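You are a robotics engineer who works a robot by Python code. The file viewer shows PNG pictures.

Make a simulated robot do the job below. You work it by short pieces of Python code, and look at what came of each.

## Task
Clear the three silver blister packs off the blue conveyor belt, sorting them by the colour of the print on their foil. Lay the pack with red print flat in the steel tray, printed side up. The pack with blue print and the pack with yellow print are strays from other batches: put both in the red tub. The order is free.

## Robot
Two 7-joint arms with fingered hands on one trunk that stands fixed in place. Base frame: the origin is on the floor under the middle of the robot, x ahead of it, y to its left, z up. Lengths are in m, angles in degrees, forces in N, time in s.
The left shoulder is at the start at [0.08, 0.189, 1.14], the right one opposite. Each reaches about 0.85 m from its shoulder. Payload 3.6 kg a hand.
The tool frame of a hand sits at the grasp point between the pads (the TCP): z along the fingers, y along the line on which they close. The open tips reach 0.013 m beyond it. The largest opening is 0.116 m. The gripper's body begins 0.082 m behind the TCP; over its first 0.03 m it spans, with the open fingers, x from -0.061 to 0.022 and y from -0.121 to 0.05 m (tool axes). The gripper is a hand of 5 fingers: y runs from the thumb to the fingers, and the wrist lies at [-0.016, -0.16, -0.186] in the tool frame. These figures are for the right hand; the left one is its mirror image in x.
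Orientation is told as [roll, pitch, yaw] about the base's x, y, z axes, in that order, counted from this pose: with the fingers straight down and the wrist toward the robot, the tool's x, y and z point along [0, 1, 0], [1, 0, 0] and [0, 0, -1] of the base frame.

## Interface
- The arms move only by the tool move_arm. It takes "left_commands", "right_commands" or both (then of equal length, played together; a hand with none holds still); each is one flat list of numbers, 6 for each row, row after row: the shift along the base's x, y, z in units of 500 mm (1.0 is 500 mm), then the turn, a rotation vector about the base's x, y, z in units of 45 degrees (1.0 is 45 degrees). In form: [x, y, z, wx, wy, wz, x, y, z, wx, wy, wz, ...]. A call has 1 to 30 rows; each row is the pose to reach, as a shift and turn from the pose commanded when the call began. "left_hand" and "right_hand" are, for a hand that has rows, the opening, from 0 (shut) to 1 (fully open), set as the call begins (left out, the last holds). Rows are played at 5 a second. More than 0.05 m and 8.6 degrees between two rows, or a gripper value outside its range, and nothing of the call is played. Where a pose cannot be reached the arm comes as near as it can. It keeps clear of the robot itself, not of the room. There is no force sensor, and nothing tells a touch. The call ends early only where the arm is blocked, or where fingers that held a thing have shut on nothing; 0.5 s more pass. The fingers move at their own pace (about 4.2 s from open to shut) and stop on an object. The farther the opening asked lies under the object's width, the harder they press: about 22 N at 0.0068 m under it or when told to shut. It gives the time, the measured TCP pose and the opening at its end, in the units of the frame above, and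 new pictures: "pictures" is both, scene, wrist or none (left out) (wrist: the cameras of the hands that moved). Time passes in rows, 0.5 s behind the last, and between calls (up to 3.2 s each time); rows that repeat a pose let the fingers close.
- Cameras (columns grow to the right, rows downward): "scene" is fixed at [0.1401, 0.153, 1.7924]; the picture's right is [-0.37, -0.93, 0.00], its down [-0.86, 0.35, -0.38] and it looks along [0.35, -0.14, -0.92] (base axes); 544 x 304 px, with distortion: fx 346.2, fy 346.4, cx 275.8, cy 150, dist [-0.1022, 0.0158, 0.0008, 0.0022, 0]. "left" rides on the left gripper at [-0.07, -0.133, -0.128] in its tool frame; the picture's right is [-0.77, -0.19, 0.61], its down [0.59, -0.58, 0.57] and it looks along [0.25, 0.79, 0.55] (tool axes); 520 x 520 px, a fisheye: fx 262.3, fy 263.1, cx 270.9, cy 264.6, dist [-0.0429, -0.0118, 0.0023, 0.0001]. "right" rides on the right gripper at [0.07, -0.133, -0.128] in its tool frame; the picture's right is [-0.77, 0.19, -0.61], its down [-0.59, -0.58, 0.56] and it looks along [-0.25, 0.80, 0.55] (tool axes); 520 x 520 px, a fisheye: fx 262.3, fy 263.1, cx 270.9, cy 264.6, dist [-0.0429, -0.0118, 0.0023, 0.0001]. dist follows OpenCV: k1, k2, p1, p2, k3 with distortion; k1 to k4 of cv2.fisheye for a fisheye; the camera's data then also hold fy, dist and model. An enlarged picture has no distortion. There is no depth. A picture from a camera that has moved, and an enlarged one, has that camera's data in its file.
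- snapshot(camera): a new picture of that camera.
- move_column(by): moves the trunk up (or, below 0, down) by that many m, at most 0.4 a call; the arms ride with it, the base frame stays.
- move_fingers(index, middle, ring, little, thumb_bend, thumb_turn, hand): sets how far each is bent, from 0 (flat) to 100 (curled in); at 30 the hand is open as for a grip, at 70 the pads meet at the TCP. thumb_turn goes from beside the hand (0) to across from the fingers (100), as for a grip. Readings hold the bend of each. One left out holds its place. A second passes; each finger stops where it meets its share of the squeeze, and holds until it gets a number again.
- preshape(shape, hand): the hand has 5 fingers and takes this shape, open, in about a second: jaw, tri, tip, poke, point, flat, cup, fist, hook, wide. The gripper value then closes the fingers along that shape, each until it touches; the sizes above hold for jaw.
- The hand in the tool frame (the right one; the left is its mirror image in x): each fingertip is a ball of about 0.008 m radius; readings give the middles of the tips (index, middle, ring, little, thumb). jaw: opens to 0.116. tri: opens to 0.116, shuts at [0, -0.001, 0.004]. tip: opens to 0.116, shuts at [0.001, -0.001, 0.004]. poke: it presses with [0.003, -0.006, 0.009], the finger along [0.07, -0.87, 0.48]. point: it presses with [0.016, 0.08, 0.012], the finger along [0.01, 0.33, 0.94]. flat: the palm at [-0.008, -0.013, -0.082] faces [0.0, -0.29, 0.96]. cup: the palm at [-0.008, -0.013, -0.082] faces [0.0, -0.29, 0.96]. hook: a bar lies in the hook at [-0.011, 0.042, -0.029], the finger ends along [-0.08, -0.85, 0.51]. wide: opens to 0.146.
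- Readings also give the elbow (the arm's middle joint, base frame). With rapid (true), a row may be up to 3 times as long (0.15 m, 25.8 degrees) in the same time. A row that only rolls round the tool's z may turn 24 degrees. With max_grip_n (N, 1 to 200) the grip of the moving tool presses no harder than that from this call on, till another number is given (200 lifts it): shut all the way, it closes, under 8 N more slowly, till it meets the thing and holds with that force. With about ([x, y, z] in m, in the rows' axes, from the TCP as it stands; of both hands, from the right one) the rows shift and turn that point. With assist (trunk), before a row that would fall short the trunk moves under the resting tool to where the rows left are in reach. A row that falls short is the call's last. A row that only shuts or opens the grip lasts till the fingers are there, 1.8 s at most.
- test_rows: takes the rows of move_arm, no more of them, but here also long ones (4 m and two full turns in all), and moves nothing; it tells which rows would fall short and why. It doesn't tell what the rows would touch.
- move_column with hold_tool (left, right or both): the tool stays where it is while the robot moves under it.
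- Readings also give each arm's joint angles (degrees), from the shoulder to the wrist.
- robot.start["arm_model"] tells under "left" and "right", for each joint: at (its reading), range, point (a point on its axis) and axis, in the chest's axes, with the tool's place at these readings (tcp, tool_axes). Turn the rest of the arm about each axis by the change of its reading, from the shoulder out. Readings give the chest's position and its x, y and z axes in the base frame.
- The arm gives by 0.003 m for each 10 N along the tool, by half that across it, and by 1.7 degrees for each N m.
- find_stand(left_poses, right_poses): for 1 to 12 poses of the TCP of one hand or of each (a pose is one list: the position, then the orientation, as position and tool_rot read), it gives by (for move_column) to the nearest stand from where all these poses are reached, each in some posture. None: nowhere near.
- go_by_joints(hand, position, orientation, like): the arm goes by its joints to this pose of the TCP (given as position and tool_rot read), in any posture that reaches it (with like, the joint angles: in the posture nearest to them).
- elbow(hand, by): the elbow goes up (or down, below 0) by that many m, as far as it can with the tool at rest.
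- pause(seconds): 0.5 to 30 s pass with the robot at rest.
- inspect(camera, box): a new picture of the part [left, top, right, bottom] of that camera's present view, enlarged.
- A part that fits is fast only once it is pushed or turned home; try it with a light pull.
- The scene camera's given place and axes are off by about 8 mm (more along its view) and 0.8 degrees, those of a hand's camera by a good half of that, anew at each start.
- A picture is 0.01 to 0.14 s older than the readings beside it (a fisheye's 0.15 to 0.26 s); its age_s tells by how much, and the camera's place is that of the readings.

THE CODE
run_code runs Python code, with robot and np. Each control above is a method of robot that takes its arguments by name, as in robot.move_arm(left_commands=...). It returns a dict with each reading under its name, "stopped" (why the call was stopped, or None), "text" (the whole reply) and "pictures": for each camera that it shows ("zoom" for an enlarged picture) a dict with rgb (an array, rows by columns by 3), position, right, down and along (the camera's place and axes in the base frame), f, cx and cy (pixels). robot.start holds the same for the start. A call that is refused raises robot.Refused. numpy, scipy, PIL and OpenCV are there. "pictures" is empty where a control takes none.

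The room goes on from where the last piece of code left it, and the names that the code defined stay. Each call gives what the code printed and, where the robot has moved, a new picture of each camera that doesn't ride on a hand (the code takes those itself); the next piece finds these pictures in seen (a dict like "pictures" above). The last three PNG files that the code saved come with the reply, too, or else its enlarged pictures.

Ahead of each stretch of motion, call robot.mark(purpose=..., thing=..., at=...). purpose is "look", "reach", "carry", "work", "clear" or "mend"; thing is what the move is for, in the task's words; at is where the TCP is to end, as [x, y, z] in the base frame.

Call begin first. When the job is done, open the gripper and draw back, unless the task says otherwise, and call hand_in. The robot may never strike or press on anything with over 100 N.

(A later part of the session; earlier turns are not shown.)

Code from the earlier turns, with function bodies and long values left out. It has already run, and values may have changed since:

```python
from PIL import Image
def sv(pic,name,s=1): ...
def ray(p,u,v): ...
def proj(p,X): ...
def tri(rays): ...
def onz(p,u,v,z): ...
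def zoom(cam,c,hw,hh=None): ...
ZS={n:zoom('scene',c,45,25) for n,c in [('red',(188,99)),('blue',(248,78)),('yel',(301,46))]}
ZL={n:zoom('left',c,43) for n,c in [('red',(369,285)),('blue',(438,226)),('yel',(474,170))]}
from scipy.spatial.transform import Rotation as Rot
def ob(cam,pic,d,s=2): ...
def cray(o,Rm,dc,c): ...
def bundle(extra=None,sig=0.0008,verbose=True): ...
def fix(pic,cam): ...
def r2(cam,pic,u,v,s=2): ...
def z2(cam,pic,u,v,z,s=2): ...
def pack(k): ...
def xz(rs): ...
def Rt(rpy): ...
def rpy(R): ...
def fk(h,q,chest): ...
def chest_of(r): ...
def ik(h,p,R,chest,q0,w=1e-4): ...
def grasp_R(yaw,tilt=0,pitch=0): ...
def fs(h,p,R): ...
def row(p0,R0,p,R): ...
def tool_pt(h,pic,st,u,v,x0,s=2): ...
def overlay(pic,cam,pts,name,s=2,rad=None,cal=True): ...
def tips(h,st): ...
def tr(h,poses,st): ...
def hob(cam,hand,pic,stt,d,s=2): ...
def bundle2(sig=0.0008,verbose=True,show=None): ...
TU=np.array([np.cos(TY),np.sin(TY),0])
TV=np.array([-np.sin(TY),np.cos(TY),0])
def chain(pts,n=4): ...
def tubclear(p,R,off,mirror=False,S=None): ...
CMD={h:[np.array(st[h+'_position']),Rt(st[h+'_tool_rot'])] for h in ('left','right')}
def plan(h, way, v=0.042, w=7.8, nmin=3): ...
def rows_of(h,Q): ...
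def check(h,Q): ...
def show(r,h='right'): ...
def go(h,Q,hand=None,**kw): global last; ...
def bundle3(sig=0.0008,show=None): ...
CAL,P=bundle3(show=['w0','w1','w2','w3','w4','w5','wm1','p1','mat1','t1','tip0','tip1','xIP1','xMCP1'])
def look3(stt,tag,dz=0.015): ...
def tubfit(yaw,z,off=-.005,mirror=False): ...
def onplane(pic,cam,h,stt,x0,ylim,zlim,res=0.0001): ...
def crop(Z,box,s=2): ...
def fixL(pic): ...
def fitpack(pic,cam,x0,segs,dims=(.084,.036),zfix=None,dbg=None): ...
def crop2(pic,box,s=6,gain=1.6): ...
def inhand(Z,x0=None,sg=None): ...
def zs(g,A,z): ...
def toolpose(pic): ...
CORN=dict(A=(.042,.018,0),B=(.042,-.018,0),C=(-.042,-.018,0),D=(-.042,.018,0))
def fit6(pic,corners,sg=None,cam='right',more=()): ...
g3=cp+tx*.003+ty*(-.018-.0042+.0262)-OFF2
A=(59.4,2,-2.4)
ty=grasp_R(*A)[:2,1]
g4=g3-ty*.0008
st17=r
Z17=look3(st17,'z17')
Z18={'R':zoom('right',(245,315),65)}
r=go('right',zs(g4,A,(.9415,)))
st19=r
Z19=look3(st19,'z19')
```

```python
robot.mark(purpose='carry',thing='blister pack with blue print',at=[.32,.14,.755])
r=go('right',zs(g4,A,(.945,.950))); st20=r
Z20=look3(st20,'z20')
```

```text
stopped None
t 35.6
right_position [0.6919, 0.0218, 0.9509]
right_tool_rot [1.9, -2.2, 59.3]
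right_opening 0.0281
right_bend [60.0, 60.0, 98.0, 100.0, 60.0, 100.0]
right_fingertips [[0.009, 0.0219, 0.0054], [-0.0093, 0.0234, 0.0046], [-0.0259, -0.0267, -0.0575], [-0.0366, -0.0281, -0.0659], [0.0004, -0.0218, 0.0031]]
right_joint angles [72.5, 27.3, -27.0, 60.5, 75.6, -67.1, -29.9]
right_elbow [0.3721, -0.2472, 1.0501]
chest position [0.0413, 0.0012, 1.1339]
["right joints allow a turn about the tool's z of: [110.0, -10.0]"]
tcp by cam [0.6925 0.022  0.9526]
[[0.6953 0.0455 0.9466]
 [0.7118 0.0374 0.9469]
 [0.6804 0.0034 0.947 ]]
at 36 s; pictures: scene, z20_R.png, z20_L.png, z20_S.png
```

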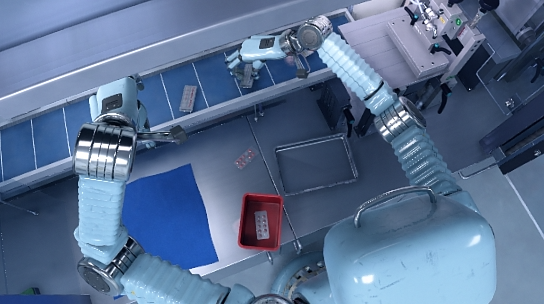

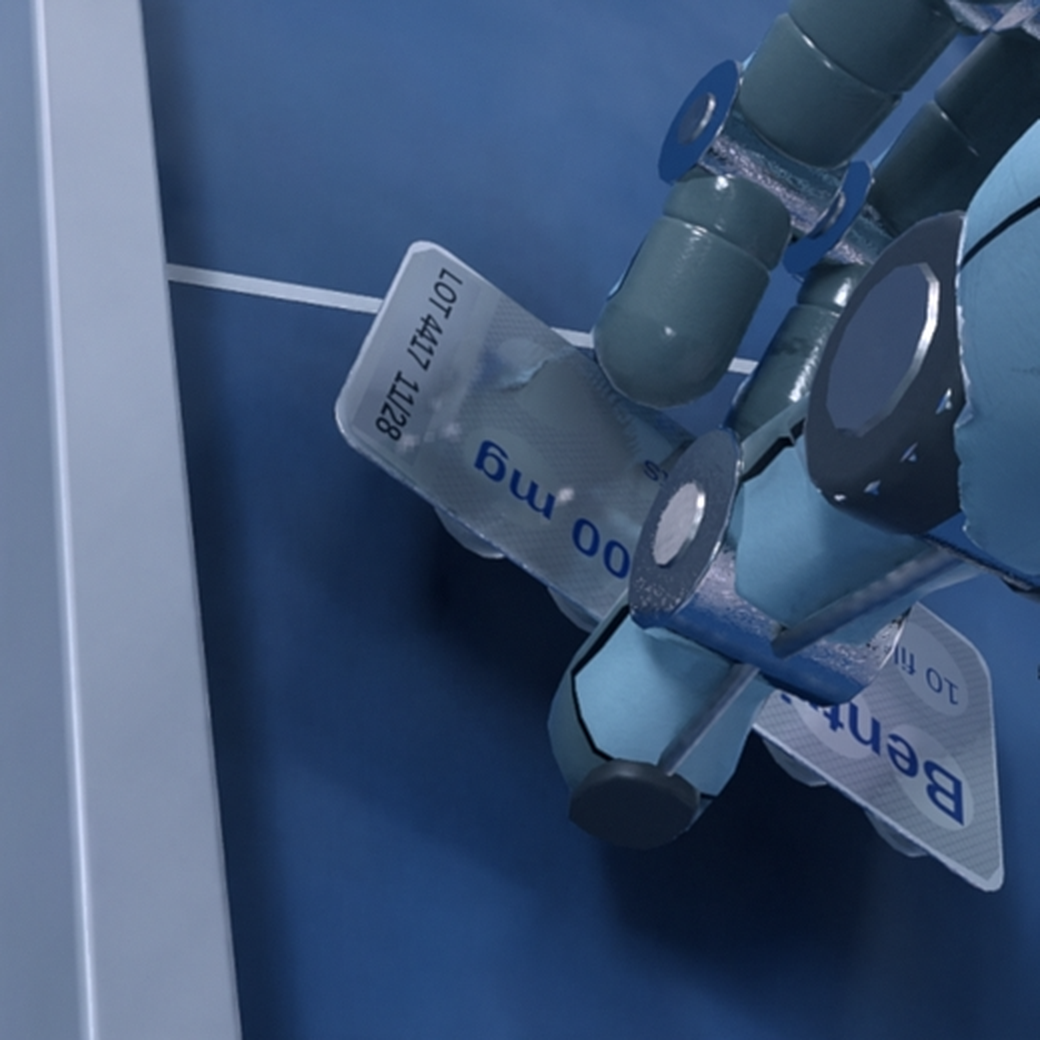

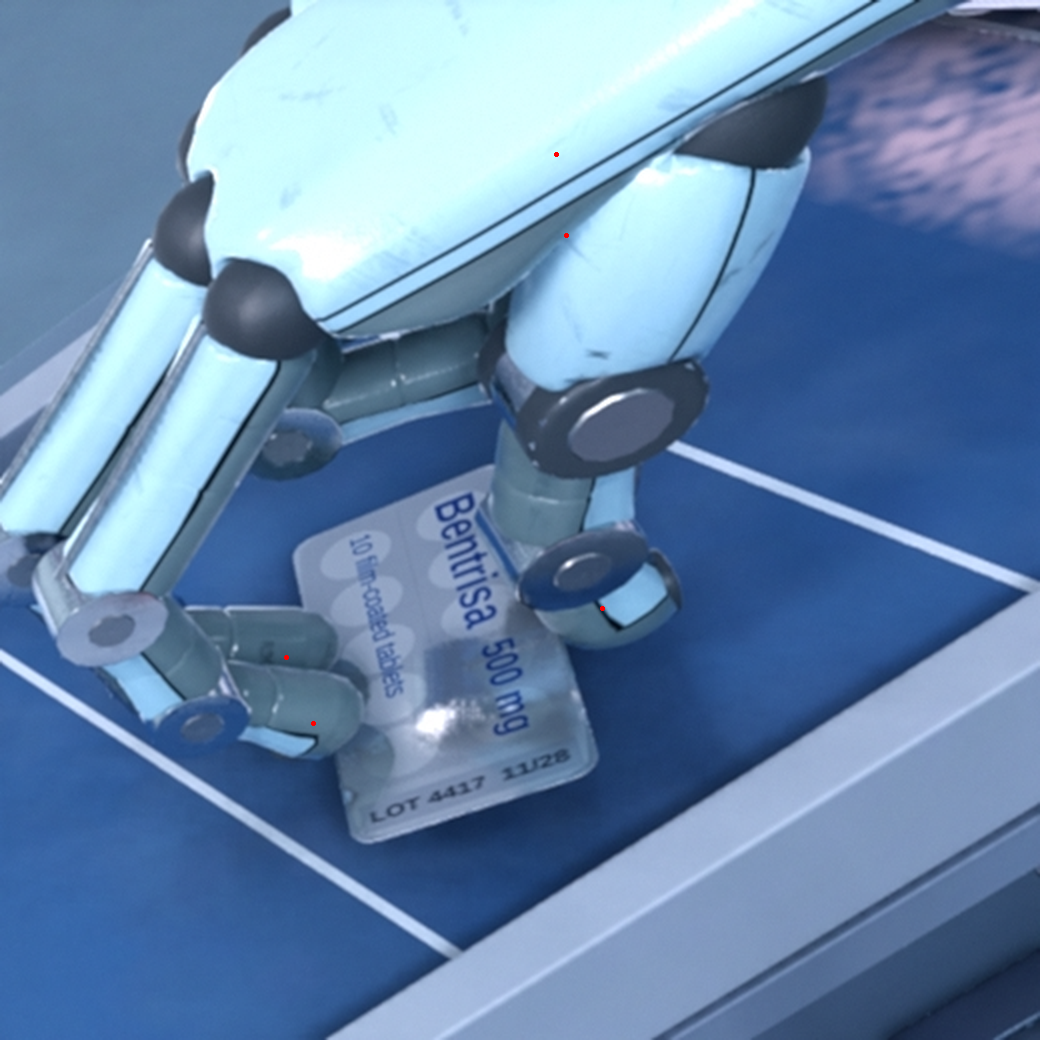

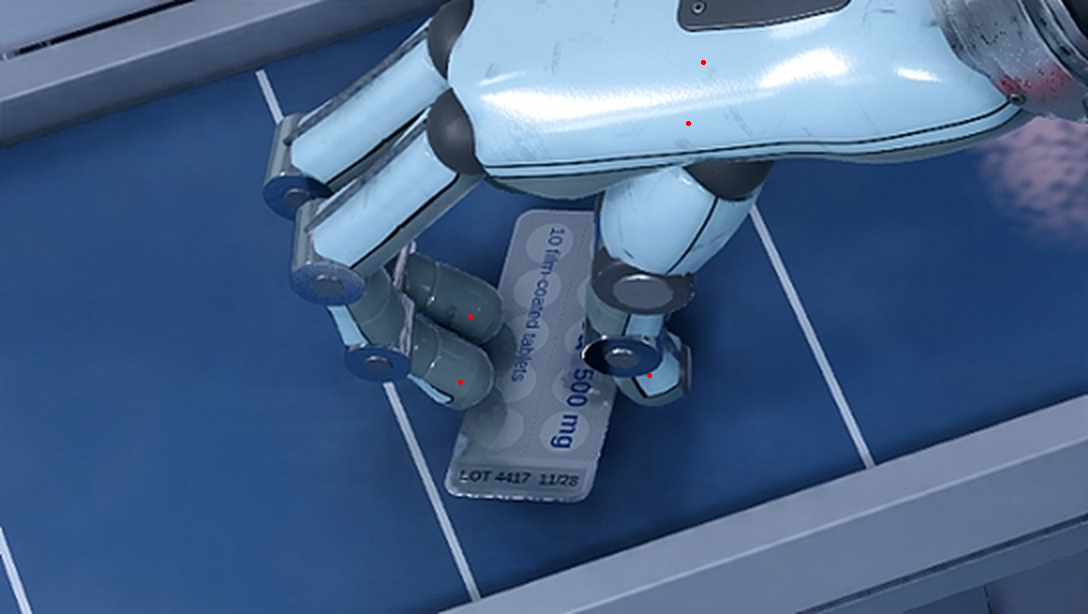

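```python
c,M=fit6(Z20['R'],dict(D=(420,230),C=(326,426),B=(1004,901),A=(988,655)))
def contacts(c,M,pic):
    tcp,R=toolpose(pic); ct=R.T@(c-tcp); Mt=R.T@M
    for nm,b,x in (('thumb',-.018,0),('index',.018,.0093),('middle',.018,-.0093)):
        p=ct+Mt[:,1]*b; p=p+Mt[:,0]*(x-p[0])/Mt[0,0]; print('  ',nm,(p*1000).round(1),end='')
    print()
contacts(c,M,Z20['R'])
c_,M_=fit6(Z19['R'],dict(D=(414,238),C=(313,447),B=(1013,903),A=(1014,645))); contacts(c_,M_,Z19['R'])
zz=zoom('right',(266,292),22); sv(zz,'c1.png',2)
print(np.array_equal(zoom('right',(245,315),65)['position'],Z20['R']['position']))
```

```text
centre [0.6962 0.0216 0.9439] yaw,pitch,roll [-32.1   2.4  -9.4] err 0.0388334139313079 tcp [0.6928 0.0217 0.9527]
   centre z 0.9439 tool mm [-3.3  1.3  8.8]
   near_edge z 0.9468 tool mm [ -2.9 -16.4   5.2]
   far_edge z 0.9409 tool mm [-3.7 18.9 12.4]
   LOTend z 0.9456 tool mm [38.7  2.2  8.4]
   farend z 0.9421 tool mm [-45.3   0.3   9.2]
   thumb [  0.  -16.3   5.1]   index [ 9.3 19.2 12.3]   middle [-9.3 18.8 12.5]
centre [0.6953 0.0223 0.9357] yaw,pitch,roll [-31.5  -0.1  -6.3] err 0.0387725725754795 tcp [0.692  0.0231 0.9441]
   centre z 0.9357 tool mm [-3.5  0.7  8.3]
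   near_edge z 0.9377 tool mm [ -3.2 -17.1   5.7]
   far_edge z 0.9337 tool mm [-3.8 18.5 11. ]
   LOTend z 0.9356 tool mm [38.5  1.3  9.7]
   farend z 0.9358 tool mm [-45.5   0.1   7. ]
   thumb [  0.  -17.1   5.8]   index [ 9.3 18.7 11.4]   middle [-9.3 18.4 10.8]
True
at 36 s; pictures: c1.png
```

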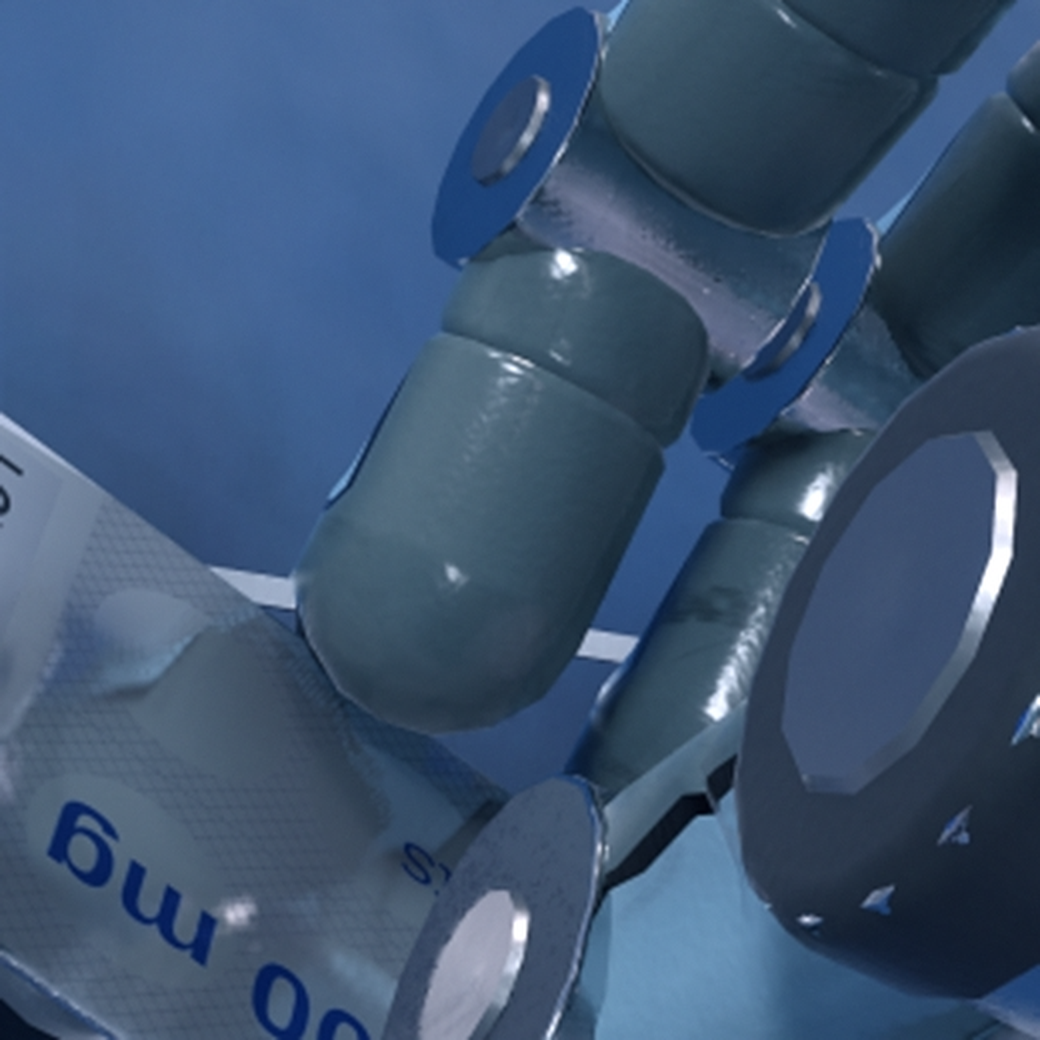

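```python
Q=np.array([np.r_[g4[0]-dx,g4[1],z,A] for dx,z in ((0,.956),(0.001,.968),(0.003,.978),(0.005,.983))])
r=go('right',Q); st21=r
Z21={'R':zoom('right',(245,315),65)}; sv(Z21['R'],'z21.png',2)
c,M=fit6(Z21['R'],dict(D=(420,230),C=(326,426),B=(1004,901),A=(988,655))); contacts(c,M,Z21['R'])
```

```text
stopped None
t 36.8
right_position [0.6881, 0.0213, 0.9844]
right_tool_rot [1.9, -2.2, 59.3]
right_opening 0.0282
right_bend [60.0, 59.0, 98.0, 100.0, 60.0, 100.0]
right_fingertips [[0.009, 0.0219, 0.0054], [-0.0093, 0.0234, 0.0046], [-0.0259, -0.0267, -0.0575], [-0.0366, -0.0281, -0.0659], [0.0004, -0.0218, 0.0031]]
right_joint angles [74.6, 28.8, -26.3, 62.9, 75.7, -70.0, -26.5]
right_elbow [0.3786, -0.2501, 1.0637]
chest position [0.0413, 0.0012, 1.1339]
["right joints allow a turn about the tool's z of: [110.0, -20.0]"]
centre [0.6907 0.022  0.9771] yaw,pitch,roll [-31.9   2.1  -9.9] err 0.03767196733209591 tcp [0.6873 0.022  0.9857]
   centre z 0.9771 tool mm [-3.3  1.4  8.6]
   near_edge z 0.9802 tool mm [ -3.  -16.2   4.8]
   far_edge z 0.9741 tool mm [-3.6 19.  12.3]
   LOTend z 0.9787 tool mm [38.7  2.3  8.4]
   farend z 0.9756 tool mm [-45.3   0.6   8.7]
   thumb [  0.  -16.1   4.8]   index [ 9.3 19.3 12.3]   middle [-9.3 18.9 12.4]
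at 37 s; pictures: scene, z21.png
```

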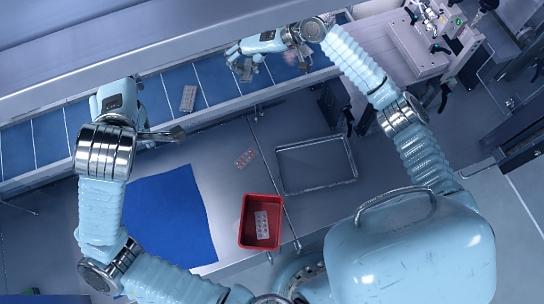

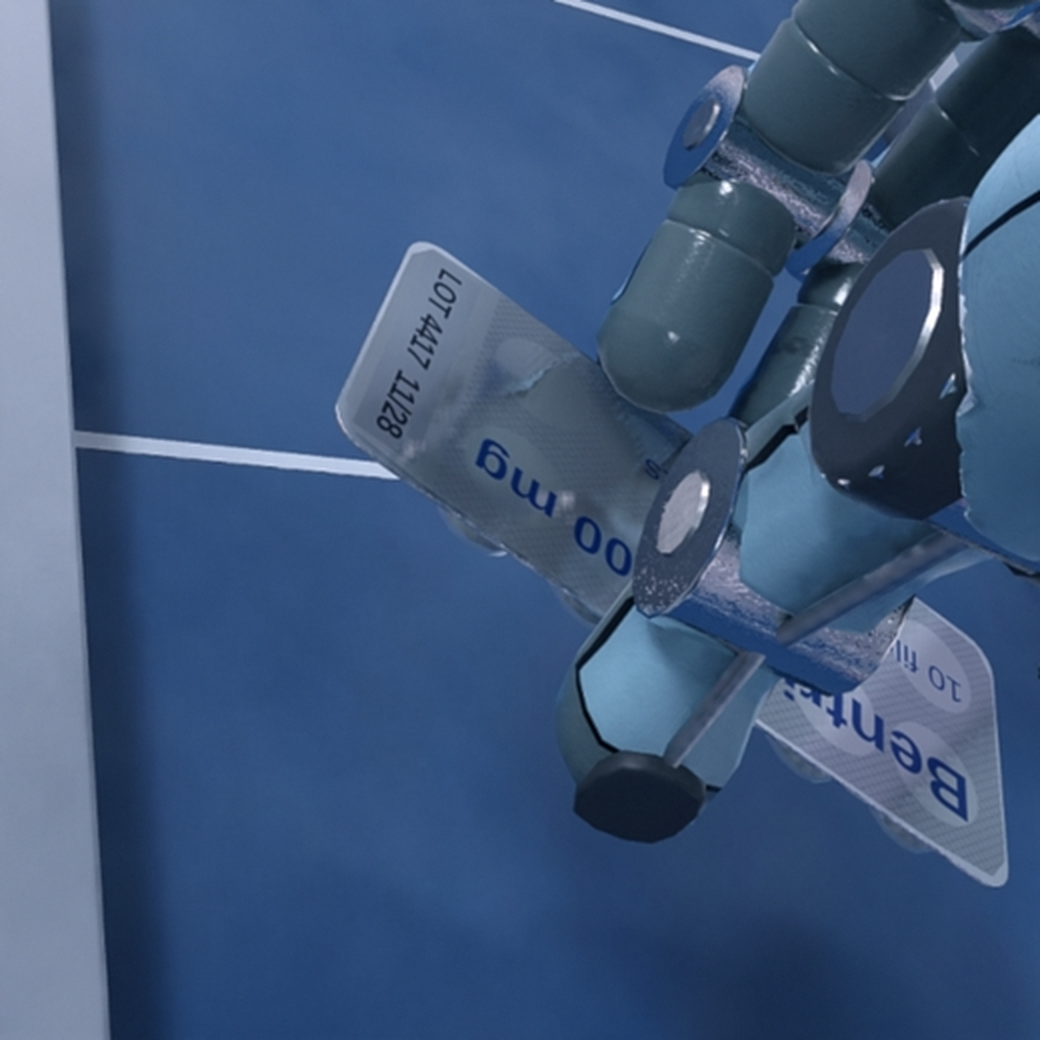

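```python
tcs=[tri([r2('scene',ZS['tub'],*a),r2('left',ZL['tub'],*b)])[0] for a,b in (((421,83),(443,153)),((712,106),(880,212)),((370,505),(722,745)))]; print(tcs)
RIM=float(np.mean([t[2] for t in tcs]))
T=[z2('scene',ZS['tub'],u,v,RIM) for u,v in [(412,74),(724,98),(687,541),(361,513)]]; TC=np.mean(T,0); print(TC)
for yaw in (-15,-5,0,5,15,25,30):
    print(yaw,[(np.round(tubfit(yaw,z,-.0033)[0],3).tolist(),round(float(tubfit(yaw,z,-.0033)[1])*1000,1)) for z in (.752,.762,.775)])
pt=TC[:2]+[-.007,.008]
Q=plan('right',[([.56,.06,.985],(45,2,-2.4)),([.375,.122,.89],(8,1,0)),([pt[0],pt[1],.825],(0,0,2))],v=.038,w=7)
print(len(Q)); print(check('right',np.vstack([Q,[np.r_[pt,.79,0,0,2]],[np.r_[pt,.755,0,0,2]]]))); print(Q)
```

```text
[array([0.4115, 0.1437, 0.79  ]), array([0.3676, 0.0552, 0.7919]), array([0.2872, 0.2049, 0.789 ])]
[0.3274 0.1297 0.7903]
-15 [([-0.009, 0.011], 1.4), ([-0.012, 0.01], 4.7), ([-0.003, 0.005], 6.6)]
-5 [([-0.007, 0.008], 2.7), ([-0.012, 0.009], 4.9), ([-0.004, 0.005], 6.0)]
0 [([-0.008, 0.009], 2.8), ([-0.014, 0.01], 5.0), ([-0.006, 0.006], 6.2)]
5 [([-0.007, 0.008], 3.0), ([-0.007, 0.007], 5.5), ([-0.007, 0.007], 6.7)]
15 [([-0.003, 0.001], 1.1), ([-0.005, 0.002], 3.9), ([-0.002, 0.0], 5.6)]
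25 [([-0.005, -0.002], 0.5), ([-0.007, -0.002], 3.4), ([-0.003, -0.003], 5.3)]
30 [([0.001, -0.007], 0.7), ([0.002, -0.009], 3.7), ([0.004, -0.009], 5.6)]
14
every row is in reach
right fingertips at the last pose, as now bent (base frame): [[0.343, 0.148, 0.751], [0.344, 0.13, 0.751], [0.296, 0.113, 0.815], [0.296, 0.102, 0.823], [0.299, 0.139, 0.754]]
[[ 0.6762  0.0254  0.9835 58.4706  2.     -2.4   ]
 [ 0.6527  0.0321  0.9842 56.3295  2.     -2.4   ]
 [ 0.6174  0.0425  0.9848 52.4997  2.     -2.4   ]
 [ 0.5823  0.0531  0.985  48.0647  2.     -2.4   ]
 [ 0.5473  0.064   0.9842 43.067   1.9925 -2.381 ]
 [ 0.5134  0.0753  0.9759 36.9323  1.9136 -2.1822]
 [ 0.4812  0.0863  0.9621 30.287   1.7789 -1.8466]
 [ 0.4505  0.0969  0.945  23.5817  1.6069 -1.4242]
 [ 0.4211  0.107   0.9255 17.0993  1.4045 -0.9361]
 [ 0.3926  0.1165  0.9043 11.1751  1.1707 -0.3872]
 [ 0.3653  0.1249  0.8814  6.4434  0.8867  0.2451]
 [ 0.3408  0.1321  0.855   2.6458  0.4908  1.0456]
 [ 0.3267  0.1361  0.8354  0.7128  0.1717  1.6673]
 [ 0.3204  0.1377  0.825  -0.     -0.      2.    ]]
at 37 s; pictures: scene
```

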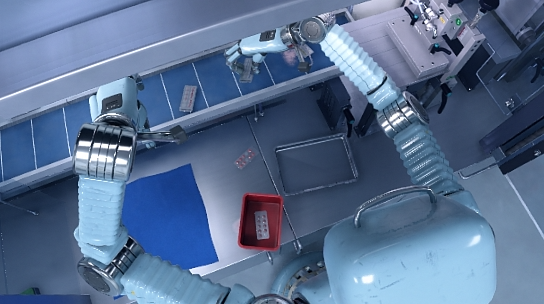

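```python
pt=TC[:2]+[-.007,.0075]
Q=plan('right',[([.56,.06,.985],(45,2,-2.4)),([.375,.122,.89],(11,1,0)),([pt[0],pt[1],.825],(4,0,2))],v=.038,w=7)
robot.mark(purpose='carry',thing='blister pack with blue print',at=[float(pt[0]),float(pt[1]),.757])
r=go('right',Q); st22=r
Z22={'R':zoom('right',(245,315),65),'W':zoom('right',(250,320),115)}
overlay(Z22['W'],'right',T+[P[k] for k in ('t1','t2','t3','t4')],'z22.png')
Z22['S']=zoom('scene',(261,221),62,35); overlay(Z22['S'],'scene',T,'z22s.png')
c,M=fit6(Z22['R'],dict(D=(420,230),C=(326,426),B=(1004,901),A=(988,655))); contacts(c,M,Z22['R'])
```

```text
stopped None
t 40.0
right_position [0.3198, 0.1412, 0.8266]
right_tool_rot [0.1, 1.9, 4.3]
right_opening 0.0282
right_bend [60.0, 59.0, 98.0, 100.0, 60.0, 100.0]
right_fingertips [[0.009, 0.0219, 0.0054], [-0.0093, 0.0234, 0.0046], [-0.0259, -0.0267, -0.0575], [-0.0366, -0.0281, -0.0659], [0.0004, -0.0218, 0.0031]]
right_joint angles [90.1, 2.6, -94.5, 123.5, 36.9, -114.3, 132.6]
right_elbow [0.3717, -0.086, 1.0732]
chest position [0.0416, 0.0002, 1.1336]
["right joints allow a turn about the tool's z of: [40.0, -200.0]"]
centre [0.3209 0.1382 0.8186] yaw,pitch,roll [-86.8   0.5 -14.3] err 0.033507234398804514 tcp [0.3198 0.1413 0.8268]
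   centre z 0.8186 tool mm [-3.1  1.1  8.2]
   near_edge z 0.823 tool mm [ -2.8 -16.5   4.4]
   far_edge z 0.8141 tool mm [-3.4 18.7 12. ]
   LOTend z 0.8189 tool mm [38.9  1.8  7.9]
   farend z 0.8182 tool mm [-45.1   0.4   8.6]
   thumb [  0.  -16.4   4.4]   index [ 9.3 18.9 11.9]   middle [-9.3 18.6 12.1]
at 40 s; pictures: scene, z22.png, z22s.png
```

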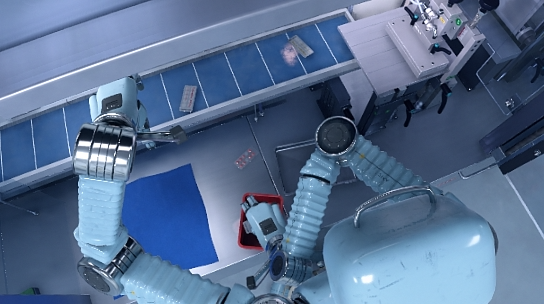

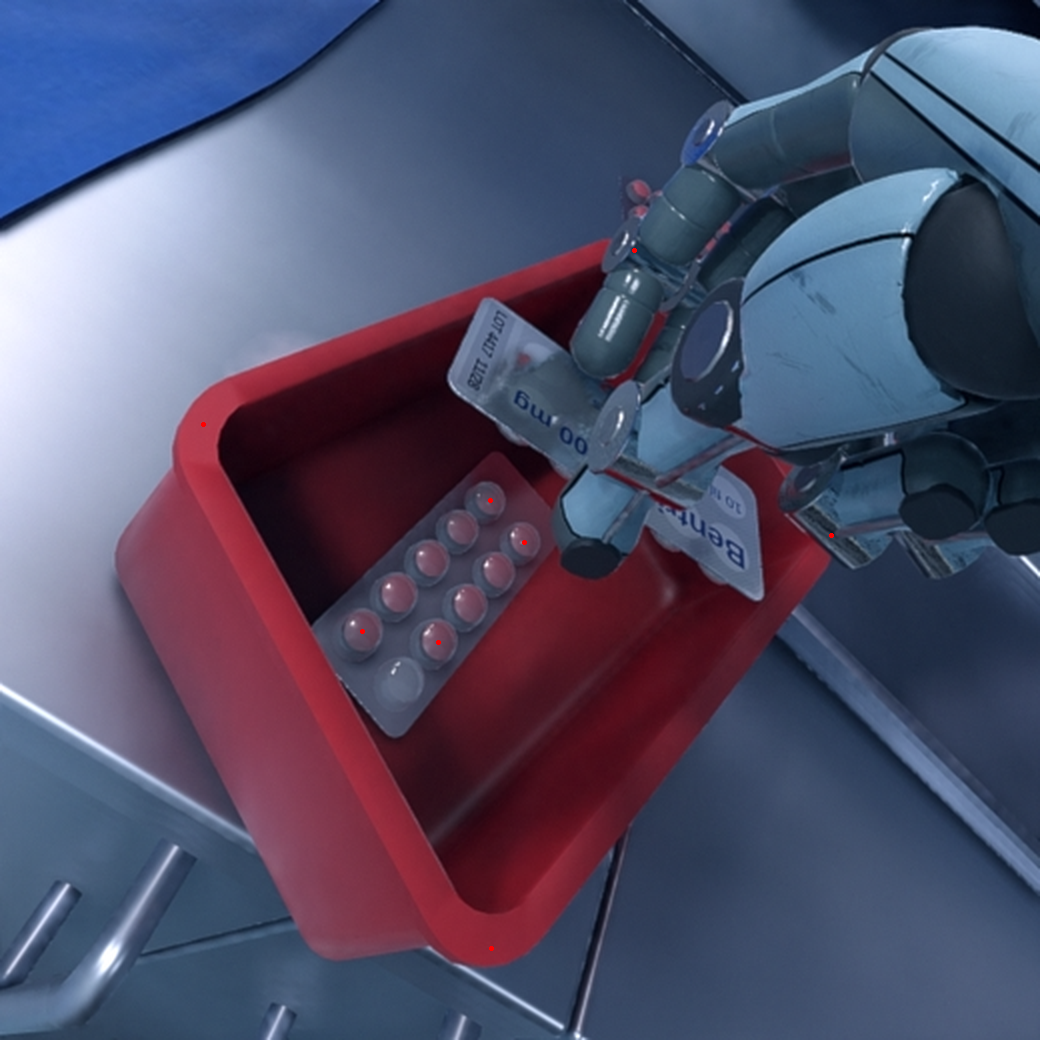

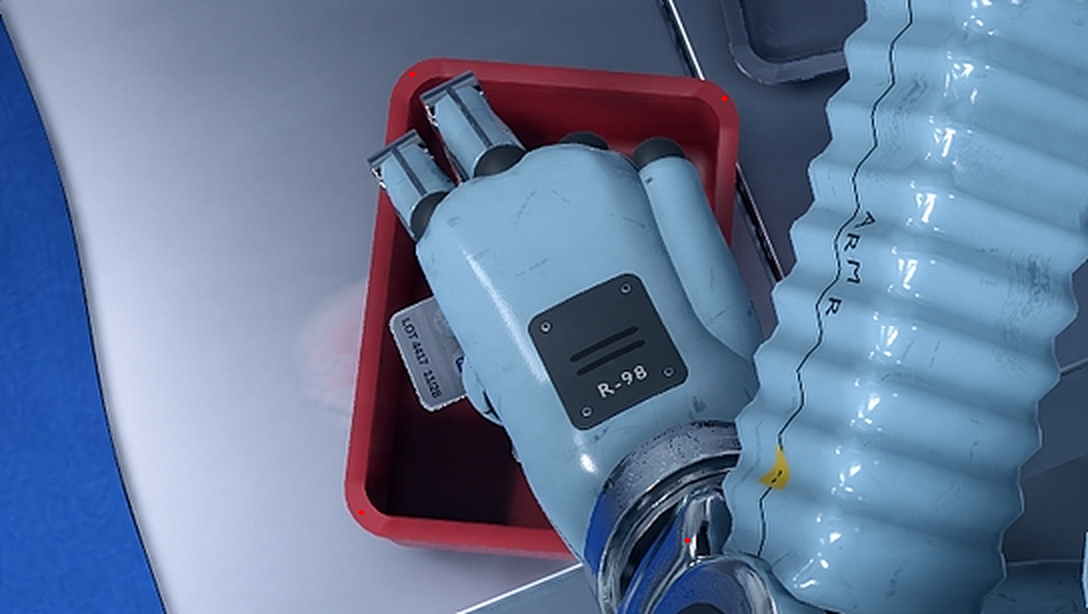

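```python
def tb(X): d=np.array(X)-TC; return (np.array([d@TU,d@TV,d[2]])*1000).round(1)
for n,(u,v,z) in dict(iPIP=(368,162,.868),iPIP2=(415,130,.868),mPIP=(420,95,.862),mPIP2=(472,72,.862),packD=(388,317,.8145),packC=(425,414,.823),little=(690,160,.912)).items(): print(n,tb(z2('scene',Z22['S'],u,v,z)))
for k in 'ABCD': print(k,tb(c+M@CORN[k]))
print('rim left',[tb(z2('right',Z22['W'],u,v,RIM)) for u,v in ((260,397),(440,325))],'rim near',[tb(z2('right',Z22['W'],u,v,RIM)) for u,v in ((235,490),(440,880))],'rim right',[tb(z2('right',Z22['W'],u,v,RIM)) for u,v in ((560,855),(700,680))])
print('scene rim',[tb(z2('scene',Z22['S'],u,v,RIM)) for u,v in ((405,130),(368,470),(560,88),(716,160))])
print([tri([r2('scene',ZS['tub'],*a),r2('right',Z22['W'],*b)]) for a,b in (((524,270),(486,500)),((571,265),(522,540)),((538,430),(362,631)),((583,384),(437,641)))])
p=np.array(st22['right_position']); print(tb(p))
for d in ([0,0],[0,-.003],[-.004,-.002],[-.008,0]): print(d,[round(tubclear(np.r_[p[:2]+d,z],grasp_R(4,0,2),-.003)*1000,1) for z in (.75,.755,.765)],tb(np.r_[p[:2]+d,.75]))
```

```text
iPIP [23.8 54.  77.7]
iPIP2 [35.  40.7 77.7]
mPIP [47.6 41.1 71.7]
mPIP2 [56.2 25.7 71.7]
packD [-13.7  48.5  24.2]
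packC [-44.3  32.4  32.7]
little [ 22.1 -45.6 121.7]
A [ 26.1 -23.3  23.5]
B [ -4.3 -40.4  32.4]
C [-45.4  32.9  33.1]
D [-15.   50.   24.2]
rim left [array([-59.9,  53.5,   0. ]), array([-11. ,  53.6,   0. ])] rim near [array([-73. ,  38.4,   0. ]), array([-74.5, -38.1,   0. ])] rim right [array([-53.4, -51.1,   0. ]), array([ -1.5, -50.4,   0. ])]
scene rim [array([53. , 52.9,  0. ]), array([-58.8,  52. ,   0. ]), array([71.5,  2.3,  0. ]), array([ 51.1, -52.1,   0. ])]
[(array([0.353 , 0.1322, 0.7251]), [0.0005222682895165567, 0.0005222682895165371]), (array([0.3484, 0.1162, 0.726 ]), [0.0005284816114209854, 0.0005284816114209703]), (array([0.2991, 0.1466, 0.7264]), [0.0002213314248207167, 0.00022133142482067835]), (array([0.3083, 0.1267, 0.7254]), [0.0003289623098426307, 0.00032896230984258396])]
[-11.9   7.   36.3]
[0, 0] [np.float64(-0.2), np.float64(0.5), np.float64(1.4)] [-11.9   7.  -40.3]
[0, -0.003] [np.float64(2.5), np.float64(3.2), np.float64(4.1)] [-10.6   4.3 -40.3]
[-0.004, -0.002] [np.float64(2.8), np.float64(3.9), np.float64(4.9)] [-14.6   3.4 -40.3]
[-0.008, 0] [np.float64(2.8), np.float64(3.9), np.float64(4.9)] [-19.1   3.5 -40.3]
at 40 s; pictures: none, as the robot has not moved
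```

```python
CMD['right'][0]=np.array([.3198,.1412,.8267])
pt=(TC+TU*-.010+TV*.0032)[:2]; AT=(-3,-3,-1)
Q=plan('right',[(np.r_[pt,.80],(-1,-2,0)),(np.r_[pt,.752],AT)],v=.02,nmin=6)
c_=check('right',Q); print(c_)
if 'every row' in c_:
    r=go('right',Q); st23=r
    Z23={'R':zoom('right',(245,315),65),'W':zoom('right',(250,320),115)}
    overlay(Z23['W'],'right',T+[P[k] for k in ('t1','t2','t3','t4')],'z22.png')
    Z23['S']=zoom('scene',(261,221),62,35); overlay(Z23['S'],'scene',T,'z22s.png'); print(tb(r['right_position']))
```

```text
every row is in reach
right fingertips at the last pose, as now bent (base frame): [[0.344, 0.142, 0.747], [0.344, 0.124, 0.748], [0.292, 0.113, 0.811], [0.291, 0.102, 0.819], [0.3, 0.135, 0.748]]
stopped None
t 41.7
right_position [0.3211, 0.1341, 0.7518]
right_tool_rot [-3.1, -1.0, -2.8]
right_opening 0.0282
right_bend [60.0, 59.0, 98.0, 100.0, 60.0, 100.0]
right_fingertips [[0.009, 0.0219, 0.0054], [-0.0093, 0.0234, 0.0046], [-0.0259, -0.0267, -0.0575], [-0.0366, -0.0281, -0.0659], [0.0004, -0.0218, 0.0031]]
right_joint angles [81.7, -3.9, -104.4, 110.4, 30.9, -115.1, 136.4]
right_elbow [0.3471, -0.0713, 1.0203]
chest position [0.0413, 0.0002, 1.1336]
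["right joints allow a turn about the tool's z of: [30.0, -200.0]"]
[ -7.6   1.2 -38.5]
at 42 s; pictures: scene, z22.png, z22s.png
```

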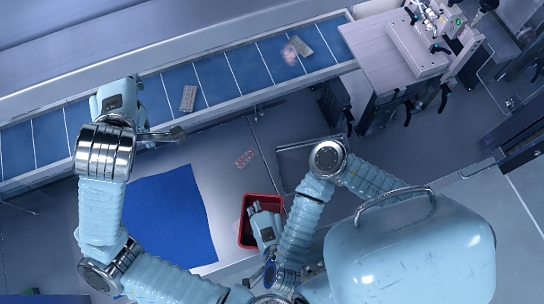

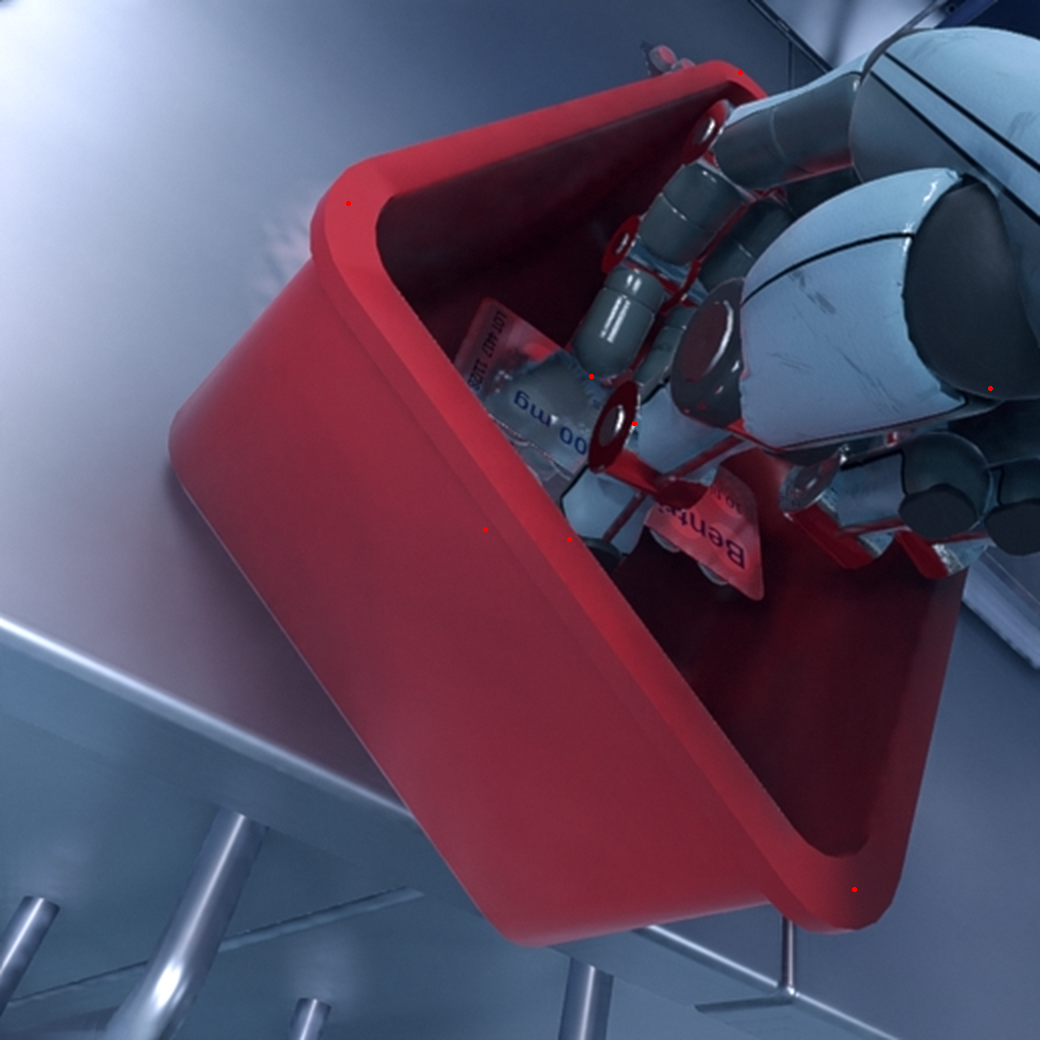

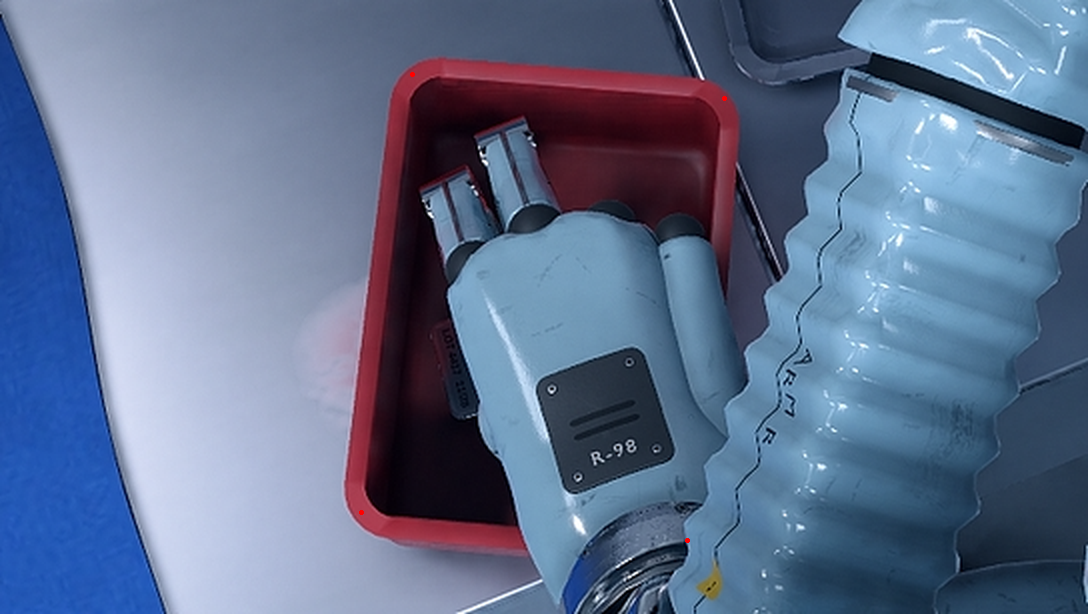

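```python
AR=(63.4,2,-2.4)
Q=plan('right',[(np.r_[pt+[0,.001],.81],(1,-1,0)),([.37,.12,.90],(14,0,0)),([.60,.07,1.10],(58,2,-2.4))])
Q=np.vstack([[np.r_[pt,.752,AT]]*2,Q]); print(len(Q)); print(Q[:8]); c_=check('right',Q); print(c_)
if 'every row' in c_:
    robot.mark(purpose='clear',thing='blister pack with blue print',at=[float(pt[0]),float(pt[1]),.83])
    r=go('right',np.array([np.r_[pt,.752,AT]]*2+[np.r_[pt,.762,AT],np.r_[pt+[0,.001],.79,-1,-2,0],np.r_[pt+[.003,.001],.83,3,0,1]]),hand=.36,max_grip_n=8); st24=r
    Z24={'W':zoom('right',(250,320),115)}; overlay(Z24['W'],'right',T+[P[k] for k in ('t1','t2','t3','t4')],'z22.png')
```

```text
16
[[ 0.3199  0.137   0.752  -3.     -3.     -1.    ]
 [ 0.3199  0.137   0.752  -3.     -3.     -1.    ]
 [ 0.3199  0.1375  0.7652 -2.3869 -2.4298 -0.6761]
 [ 0.3199  0.1379  0.7916 -0.5834 -1.4512 -0.1405]
 [ 0.3239  0.1363  0.8305  3.2203 -0.6922  0.    ]
 [ 0.3433  0.1291  0.8641  8.0407 -0.338   0.    ]
 [ 0.3665  0.1211  0.8952 13.1808 -0.05    0.    ]
 [ 0.3903  0.1142  0.926  18.5872  0.2743 -0.054 ]]
every row is in reach
right fingertips at the last pose, as now bent (base frame): [[0.606, 0.091, 1.096], [0.621, 0.082, 1.095], [0.61, 0.027, 1.156], [0.619, 0.02, 1.163], [0.59, 0.049, 1.096]]
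stopped None
t 43.7
right_position [0.3251, 0.1364, 0.8297]
right_tool_rot [0.0, 0.7, 3.0]
right_opening 0.042
right_bend [55.0, 55.0, 95.0, 96.0, 56.0, 100.0]
right_fingertips [[0.0089, 0.029, 0.0048], [-0.0088, 0.029, 0.005], [-0.0247, -0.0261, -0.0515], [-0.0366, -0.0294, -0.0602], [-0.0002, -0.029, 0.0039]]
right_joint angles [97.7, 2.0, -97.8, 123.5, 42.5, -110.3, 140.1]
right_elbow [0.3707, -0.0708, 1.1106]
chest position [0.0417, 0.0003, 1.1331]
["right joints allow a turn about the tool's z of: [40.0, -210.0]"]
at 44 s; pictures: scene, z22.png
```

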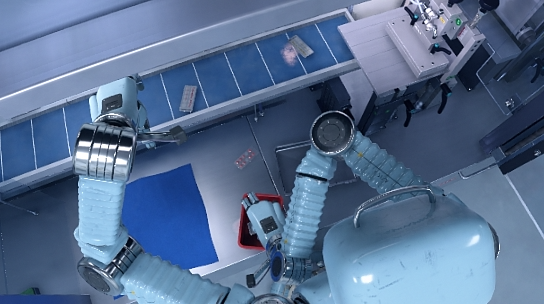

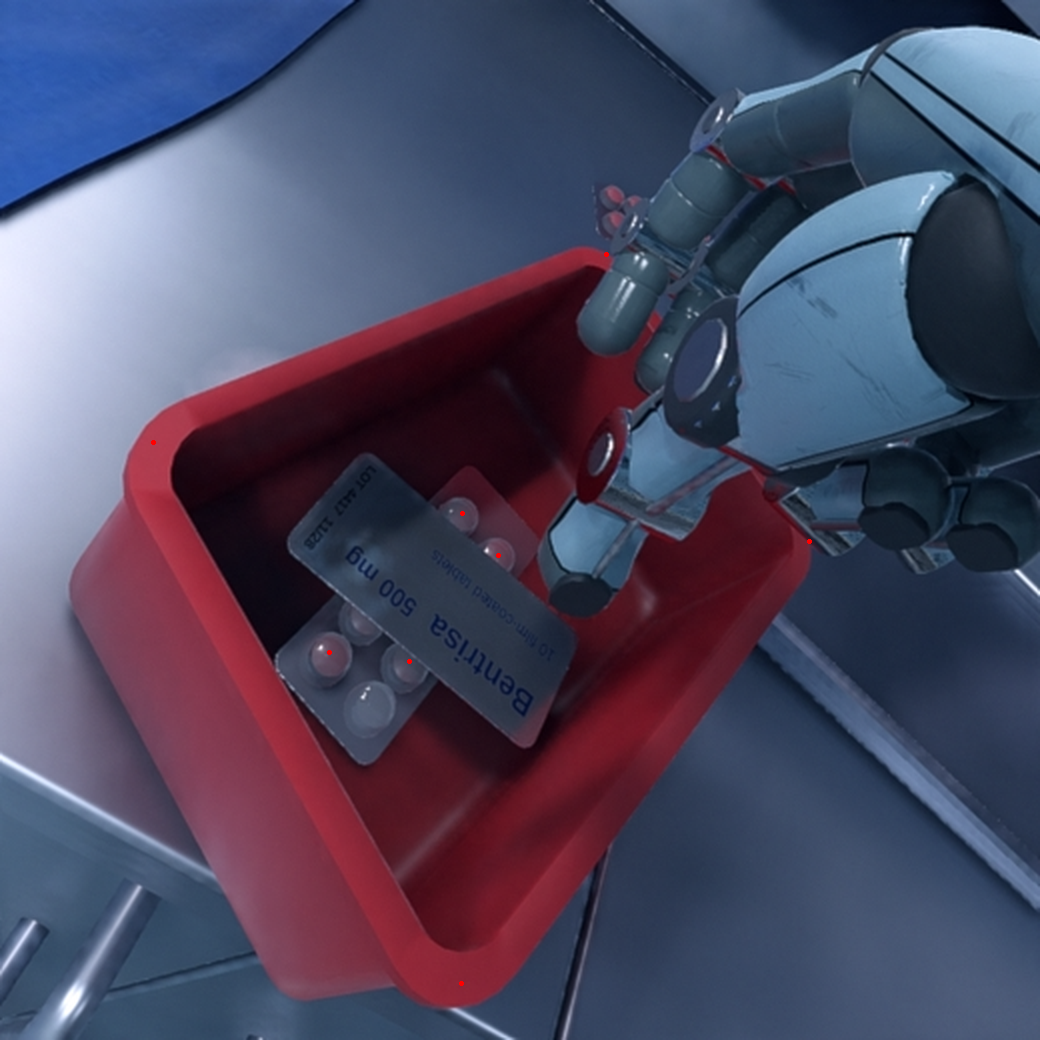

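```python
Q=plan('right',[([.42,.125,.93],(22,1,0)),([.65,.12,1.095],AR)])
c_=check('right',Q); print(c_)
if 'every row' in c_:
    robot.mark(purpose='reach',thing='blister pack with red print',at=[.694,.206,.939])
    r=go('right',Q,hand=.42)
    r=robot.move_column(by=-0.1); print(r['text']); st25=r
```

```text
every row is in reach
right fingertips at the last pose, as now bent (base frame): [[0.656, 0.147, 1.091], [0.673, 0.139, 1.091], [0.663, 0.08, 1.144], [0.672, 0.071, 1.152], [0.639, 0.091, 1.09]]
stopped None
t 46.8
right_position [0.652, 0.1179, 1.0938]
right_tool_rot [2.2, -2.3, 63.3]
right_opening 0.048
right_bend [53.0, 53.0, 95.0, 96.0, 53.0, 100.0]
right_fingertips [[0.0095, 0.0316, 0.0055], [-0.0088, 0.032, 0.005], [-0.0247, -0.0261, -0.0515], [-0.0366, -0.0294, -0.0602], [0.0002, -0.0333, 0.0054]]
right_joint angles [106.2, 37.0, -73.9, 61.3, 117.9, -50.5, -19.9]
right_elbow [0.3827, -0.2357, 1.2242]
chest position [0.0407, -0.0, 1.1354]
["right joints allow a turn about the tool's z of: [90.0, -20.0]"]
t: 48.7
left_position: [0.5271, 0.2812, 1.088]
left_tool_rot: [0.1, -0.1, 0.0]
left_opening: 0.1155
left_shape: jaw
left_bend: [30.0, 30.0, 30.0, 30.0, 30.0, 98.0]
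left_fingertips: [[-0.0087, 0.0657, 0.0054], [0.0099, 0.0669, 0.0049], [0.0279, 0.0661, -0.0005], [0.0441, 0.0658, -0.0198], [0.0002, -0.0668, 0.0037]]
left_joint angles: [69.0, 74.9, 5.1, 116.7, 72.4, -110.4, 39.7]
left_elbow: [0.2829, 0.4505, 1.0406]
right_position: [0.6517, 0.1168, 0.9967]
right_tool_rot: [1.9, -2.5, 63.1]
right_opening: 0.048
right_shape: tri
right_bend: [53.0, 53.0, 95.0, 96.0, 53.0, 100.0]
right_fingertips: [[0.0095, 0.0316, 0.0055], [-0.0088, 0.032, 0.005], [-0.0247, -0.0261, -0.0515], [-0.0366, -0.0294, -0.0602], [0.0002, -0.0333, 0.0054]]
right_joint angles: [94.9, 32.1, -37.5, 73.3, 82.2, -70.7, -6.9]
right_elbow: [0.426, -0.2318, 1.0373]
trunk travel left (down, up): [-0.226, 0.536]
chest position: [0.072, 0.0002, 1.0339]
chest axes: [[0.9707, 0.0, -0.2403], [0.0, 1.0, -0.0002], [0.2403, 0.0002, 0.9707]]
at 49 s; pictures: scene
```

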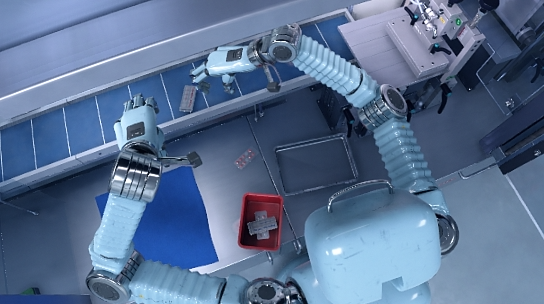

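```python
CMD['right'][0]=np.array([.6517,.1168,.9965])
cr=pack('r')[0]; R=grasp_R(*AR); gr=(cr+R[:,0]*.003+R[:,1]*.0005)[:2]
Q=plan('right',[(np.r_[gr-[.004,.009],.972],AR),(np.r_[gr,.952],AR)],v=.03,nmin=5)
c_=check('right',np.vstack([Q,[np.r_[gr,.935,AR]]])); print(c_)
def corners_guess(pic,c,yaw,roll=0):
    q=fix(pic,'right'); M=Rot.from_euler('ZYX',[yaw,0,roll],degrees=True).as_matrix()
    return {k:tuple((proj(q,c+M@np.array(v))[0]+.5)*2-.5) for k,v in CORN.items()}
if 'every row' in c_:
    r=go('right',Q); st26=r
    Z26={'R':zoom('right',(245,315),65)}; overlay(Z26['R'],'right',[P['r'+k] for k in 'ABCD'],'z26.png')
    c,M=fit6(Z26['R'],corners_guess(Z26['R'],cr,-26.6)); contacts(c,M,Z26['R'])
```

```text
every row is in reach
right fingertips at the last pose, as now bent (base frame): [[0.7, 0.239, 0.93], [0.716, 0.231, 0.929], [0.705, 0.169, 0.982], [0.715, 0.16, 0.991], [0.679, 0.177, 0.927]]
stopped None
t 50.3
right_position [0.6921, 0.2074, 0.9522]
right_tool_rot [1.9, -2.4, 63.3]
right_opening 0.048
right_bend [53.0, 53.0, 95.0, 96.0, 53.0, 100.0]
right_fingertips [[0.0095, 0.0316, 0.0055], [-0.0088, 0.032, 0.005], [-0.0247, -0.0261, -0.0515], [-0.0366, -0.0294, -0.0602], [0.0002, -0.0333, 0.0054]]
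right_joint angles [101.4, 14.8, -40.0, 45.7, 79.7, -62.7, -18.3]
right_elbow [0.4247, -0.1307, 1.0421]
chest position [0.0725, 0.0003, 1.0338]
["right joints allow a turn about the tool's z of: [70.0, -10.0]"]
centre [0.6947 0.2033 0.9349] yaw,pitch,roll [-26.7  -0.1  -0.8] err 0.13061661490395593 tcp [0.6925 0.2061 0.9524]
   centre z 0.9349 tool mm [-3.7 -2.3 17.3]
   near_edge z 0.9351 tool mm [ -3.8 -20.2  16.3]
   far_edge z 0.9346 tool mm [-3.7 15.7 18.3]
   LOTend z 0.9348 tool mm [38.2 -2.4 18.8]
   farend z 0.935 tool mm [-45.7  -2.2  15.7]
   thumb [  0.  -20.2  16.4]   index [ 9.3 15.7 18.7]   middle [-9.3 15.7 18.1]
at 50 s; pictures: scene, z26.png
```

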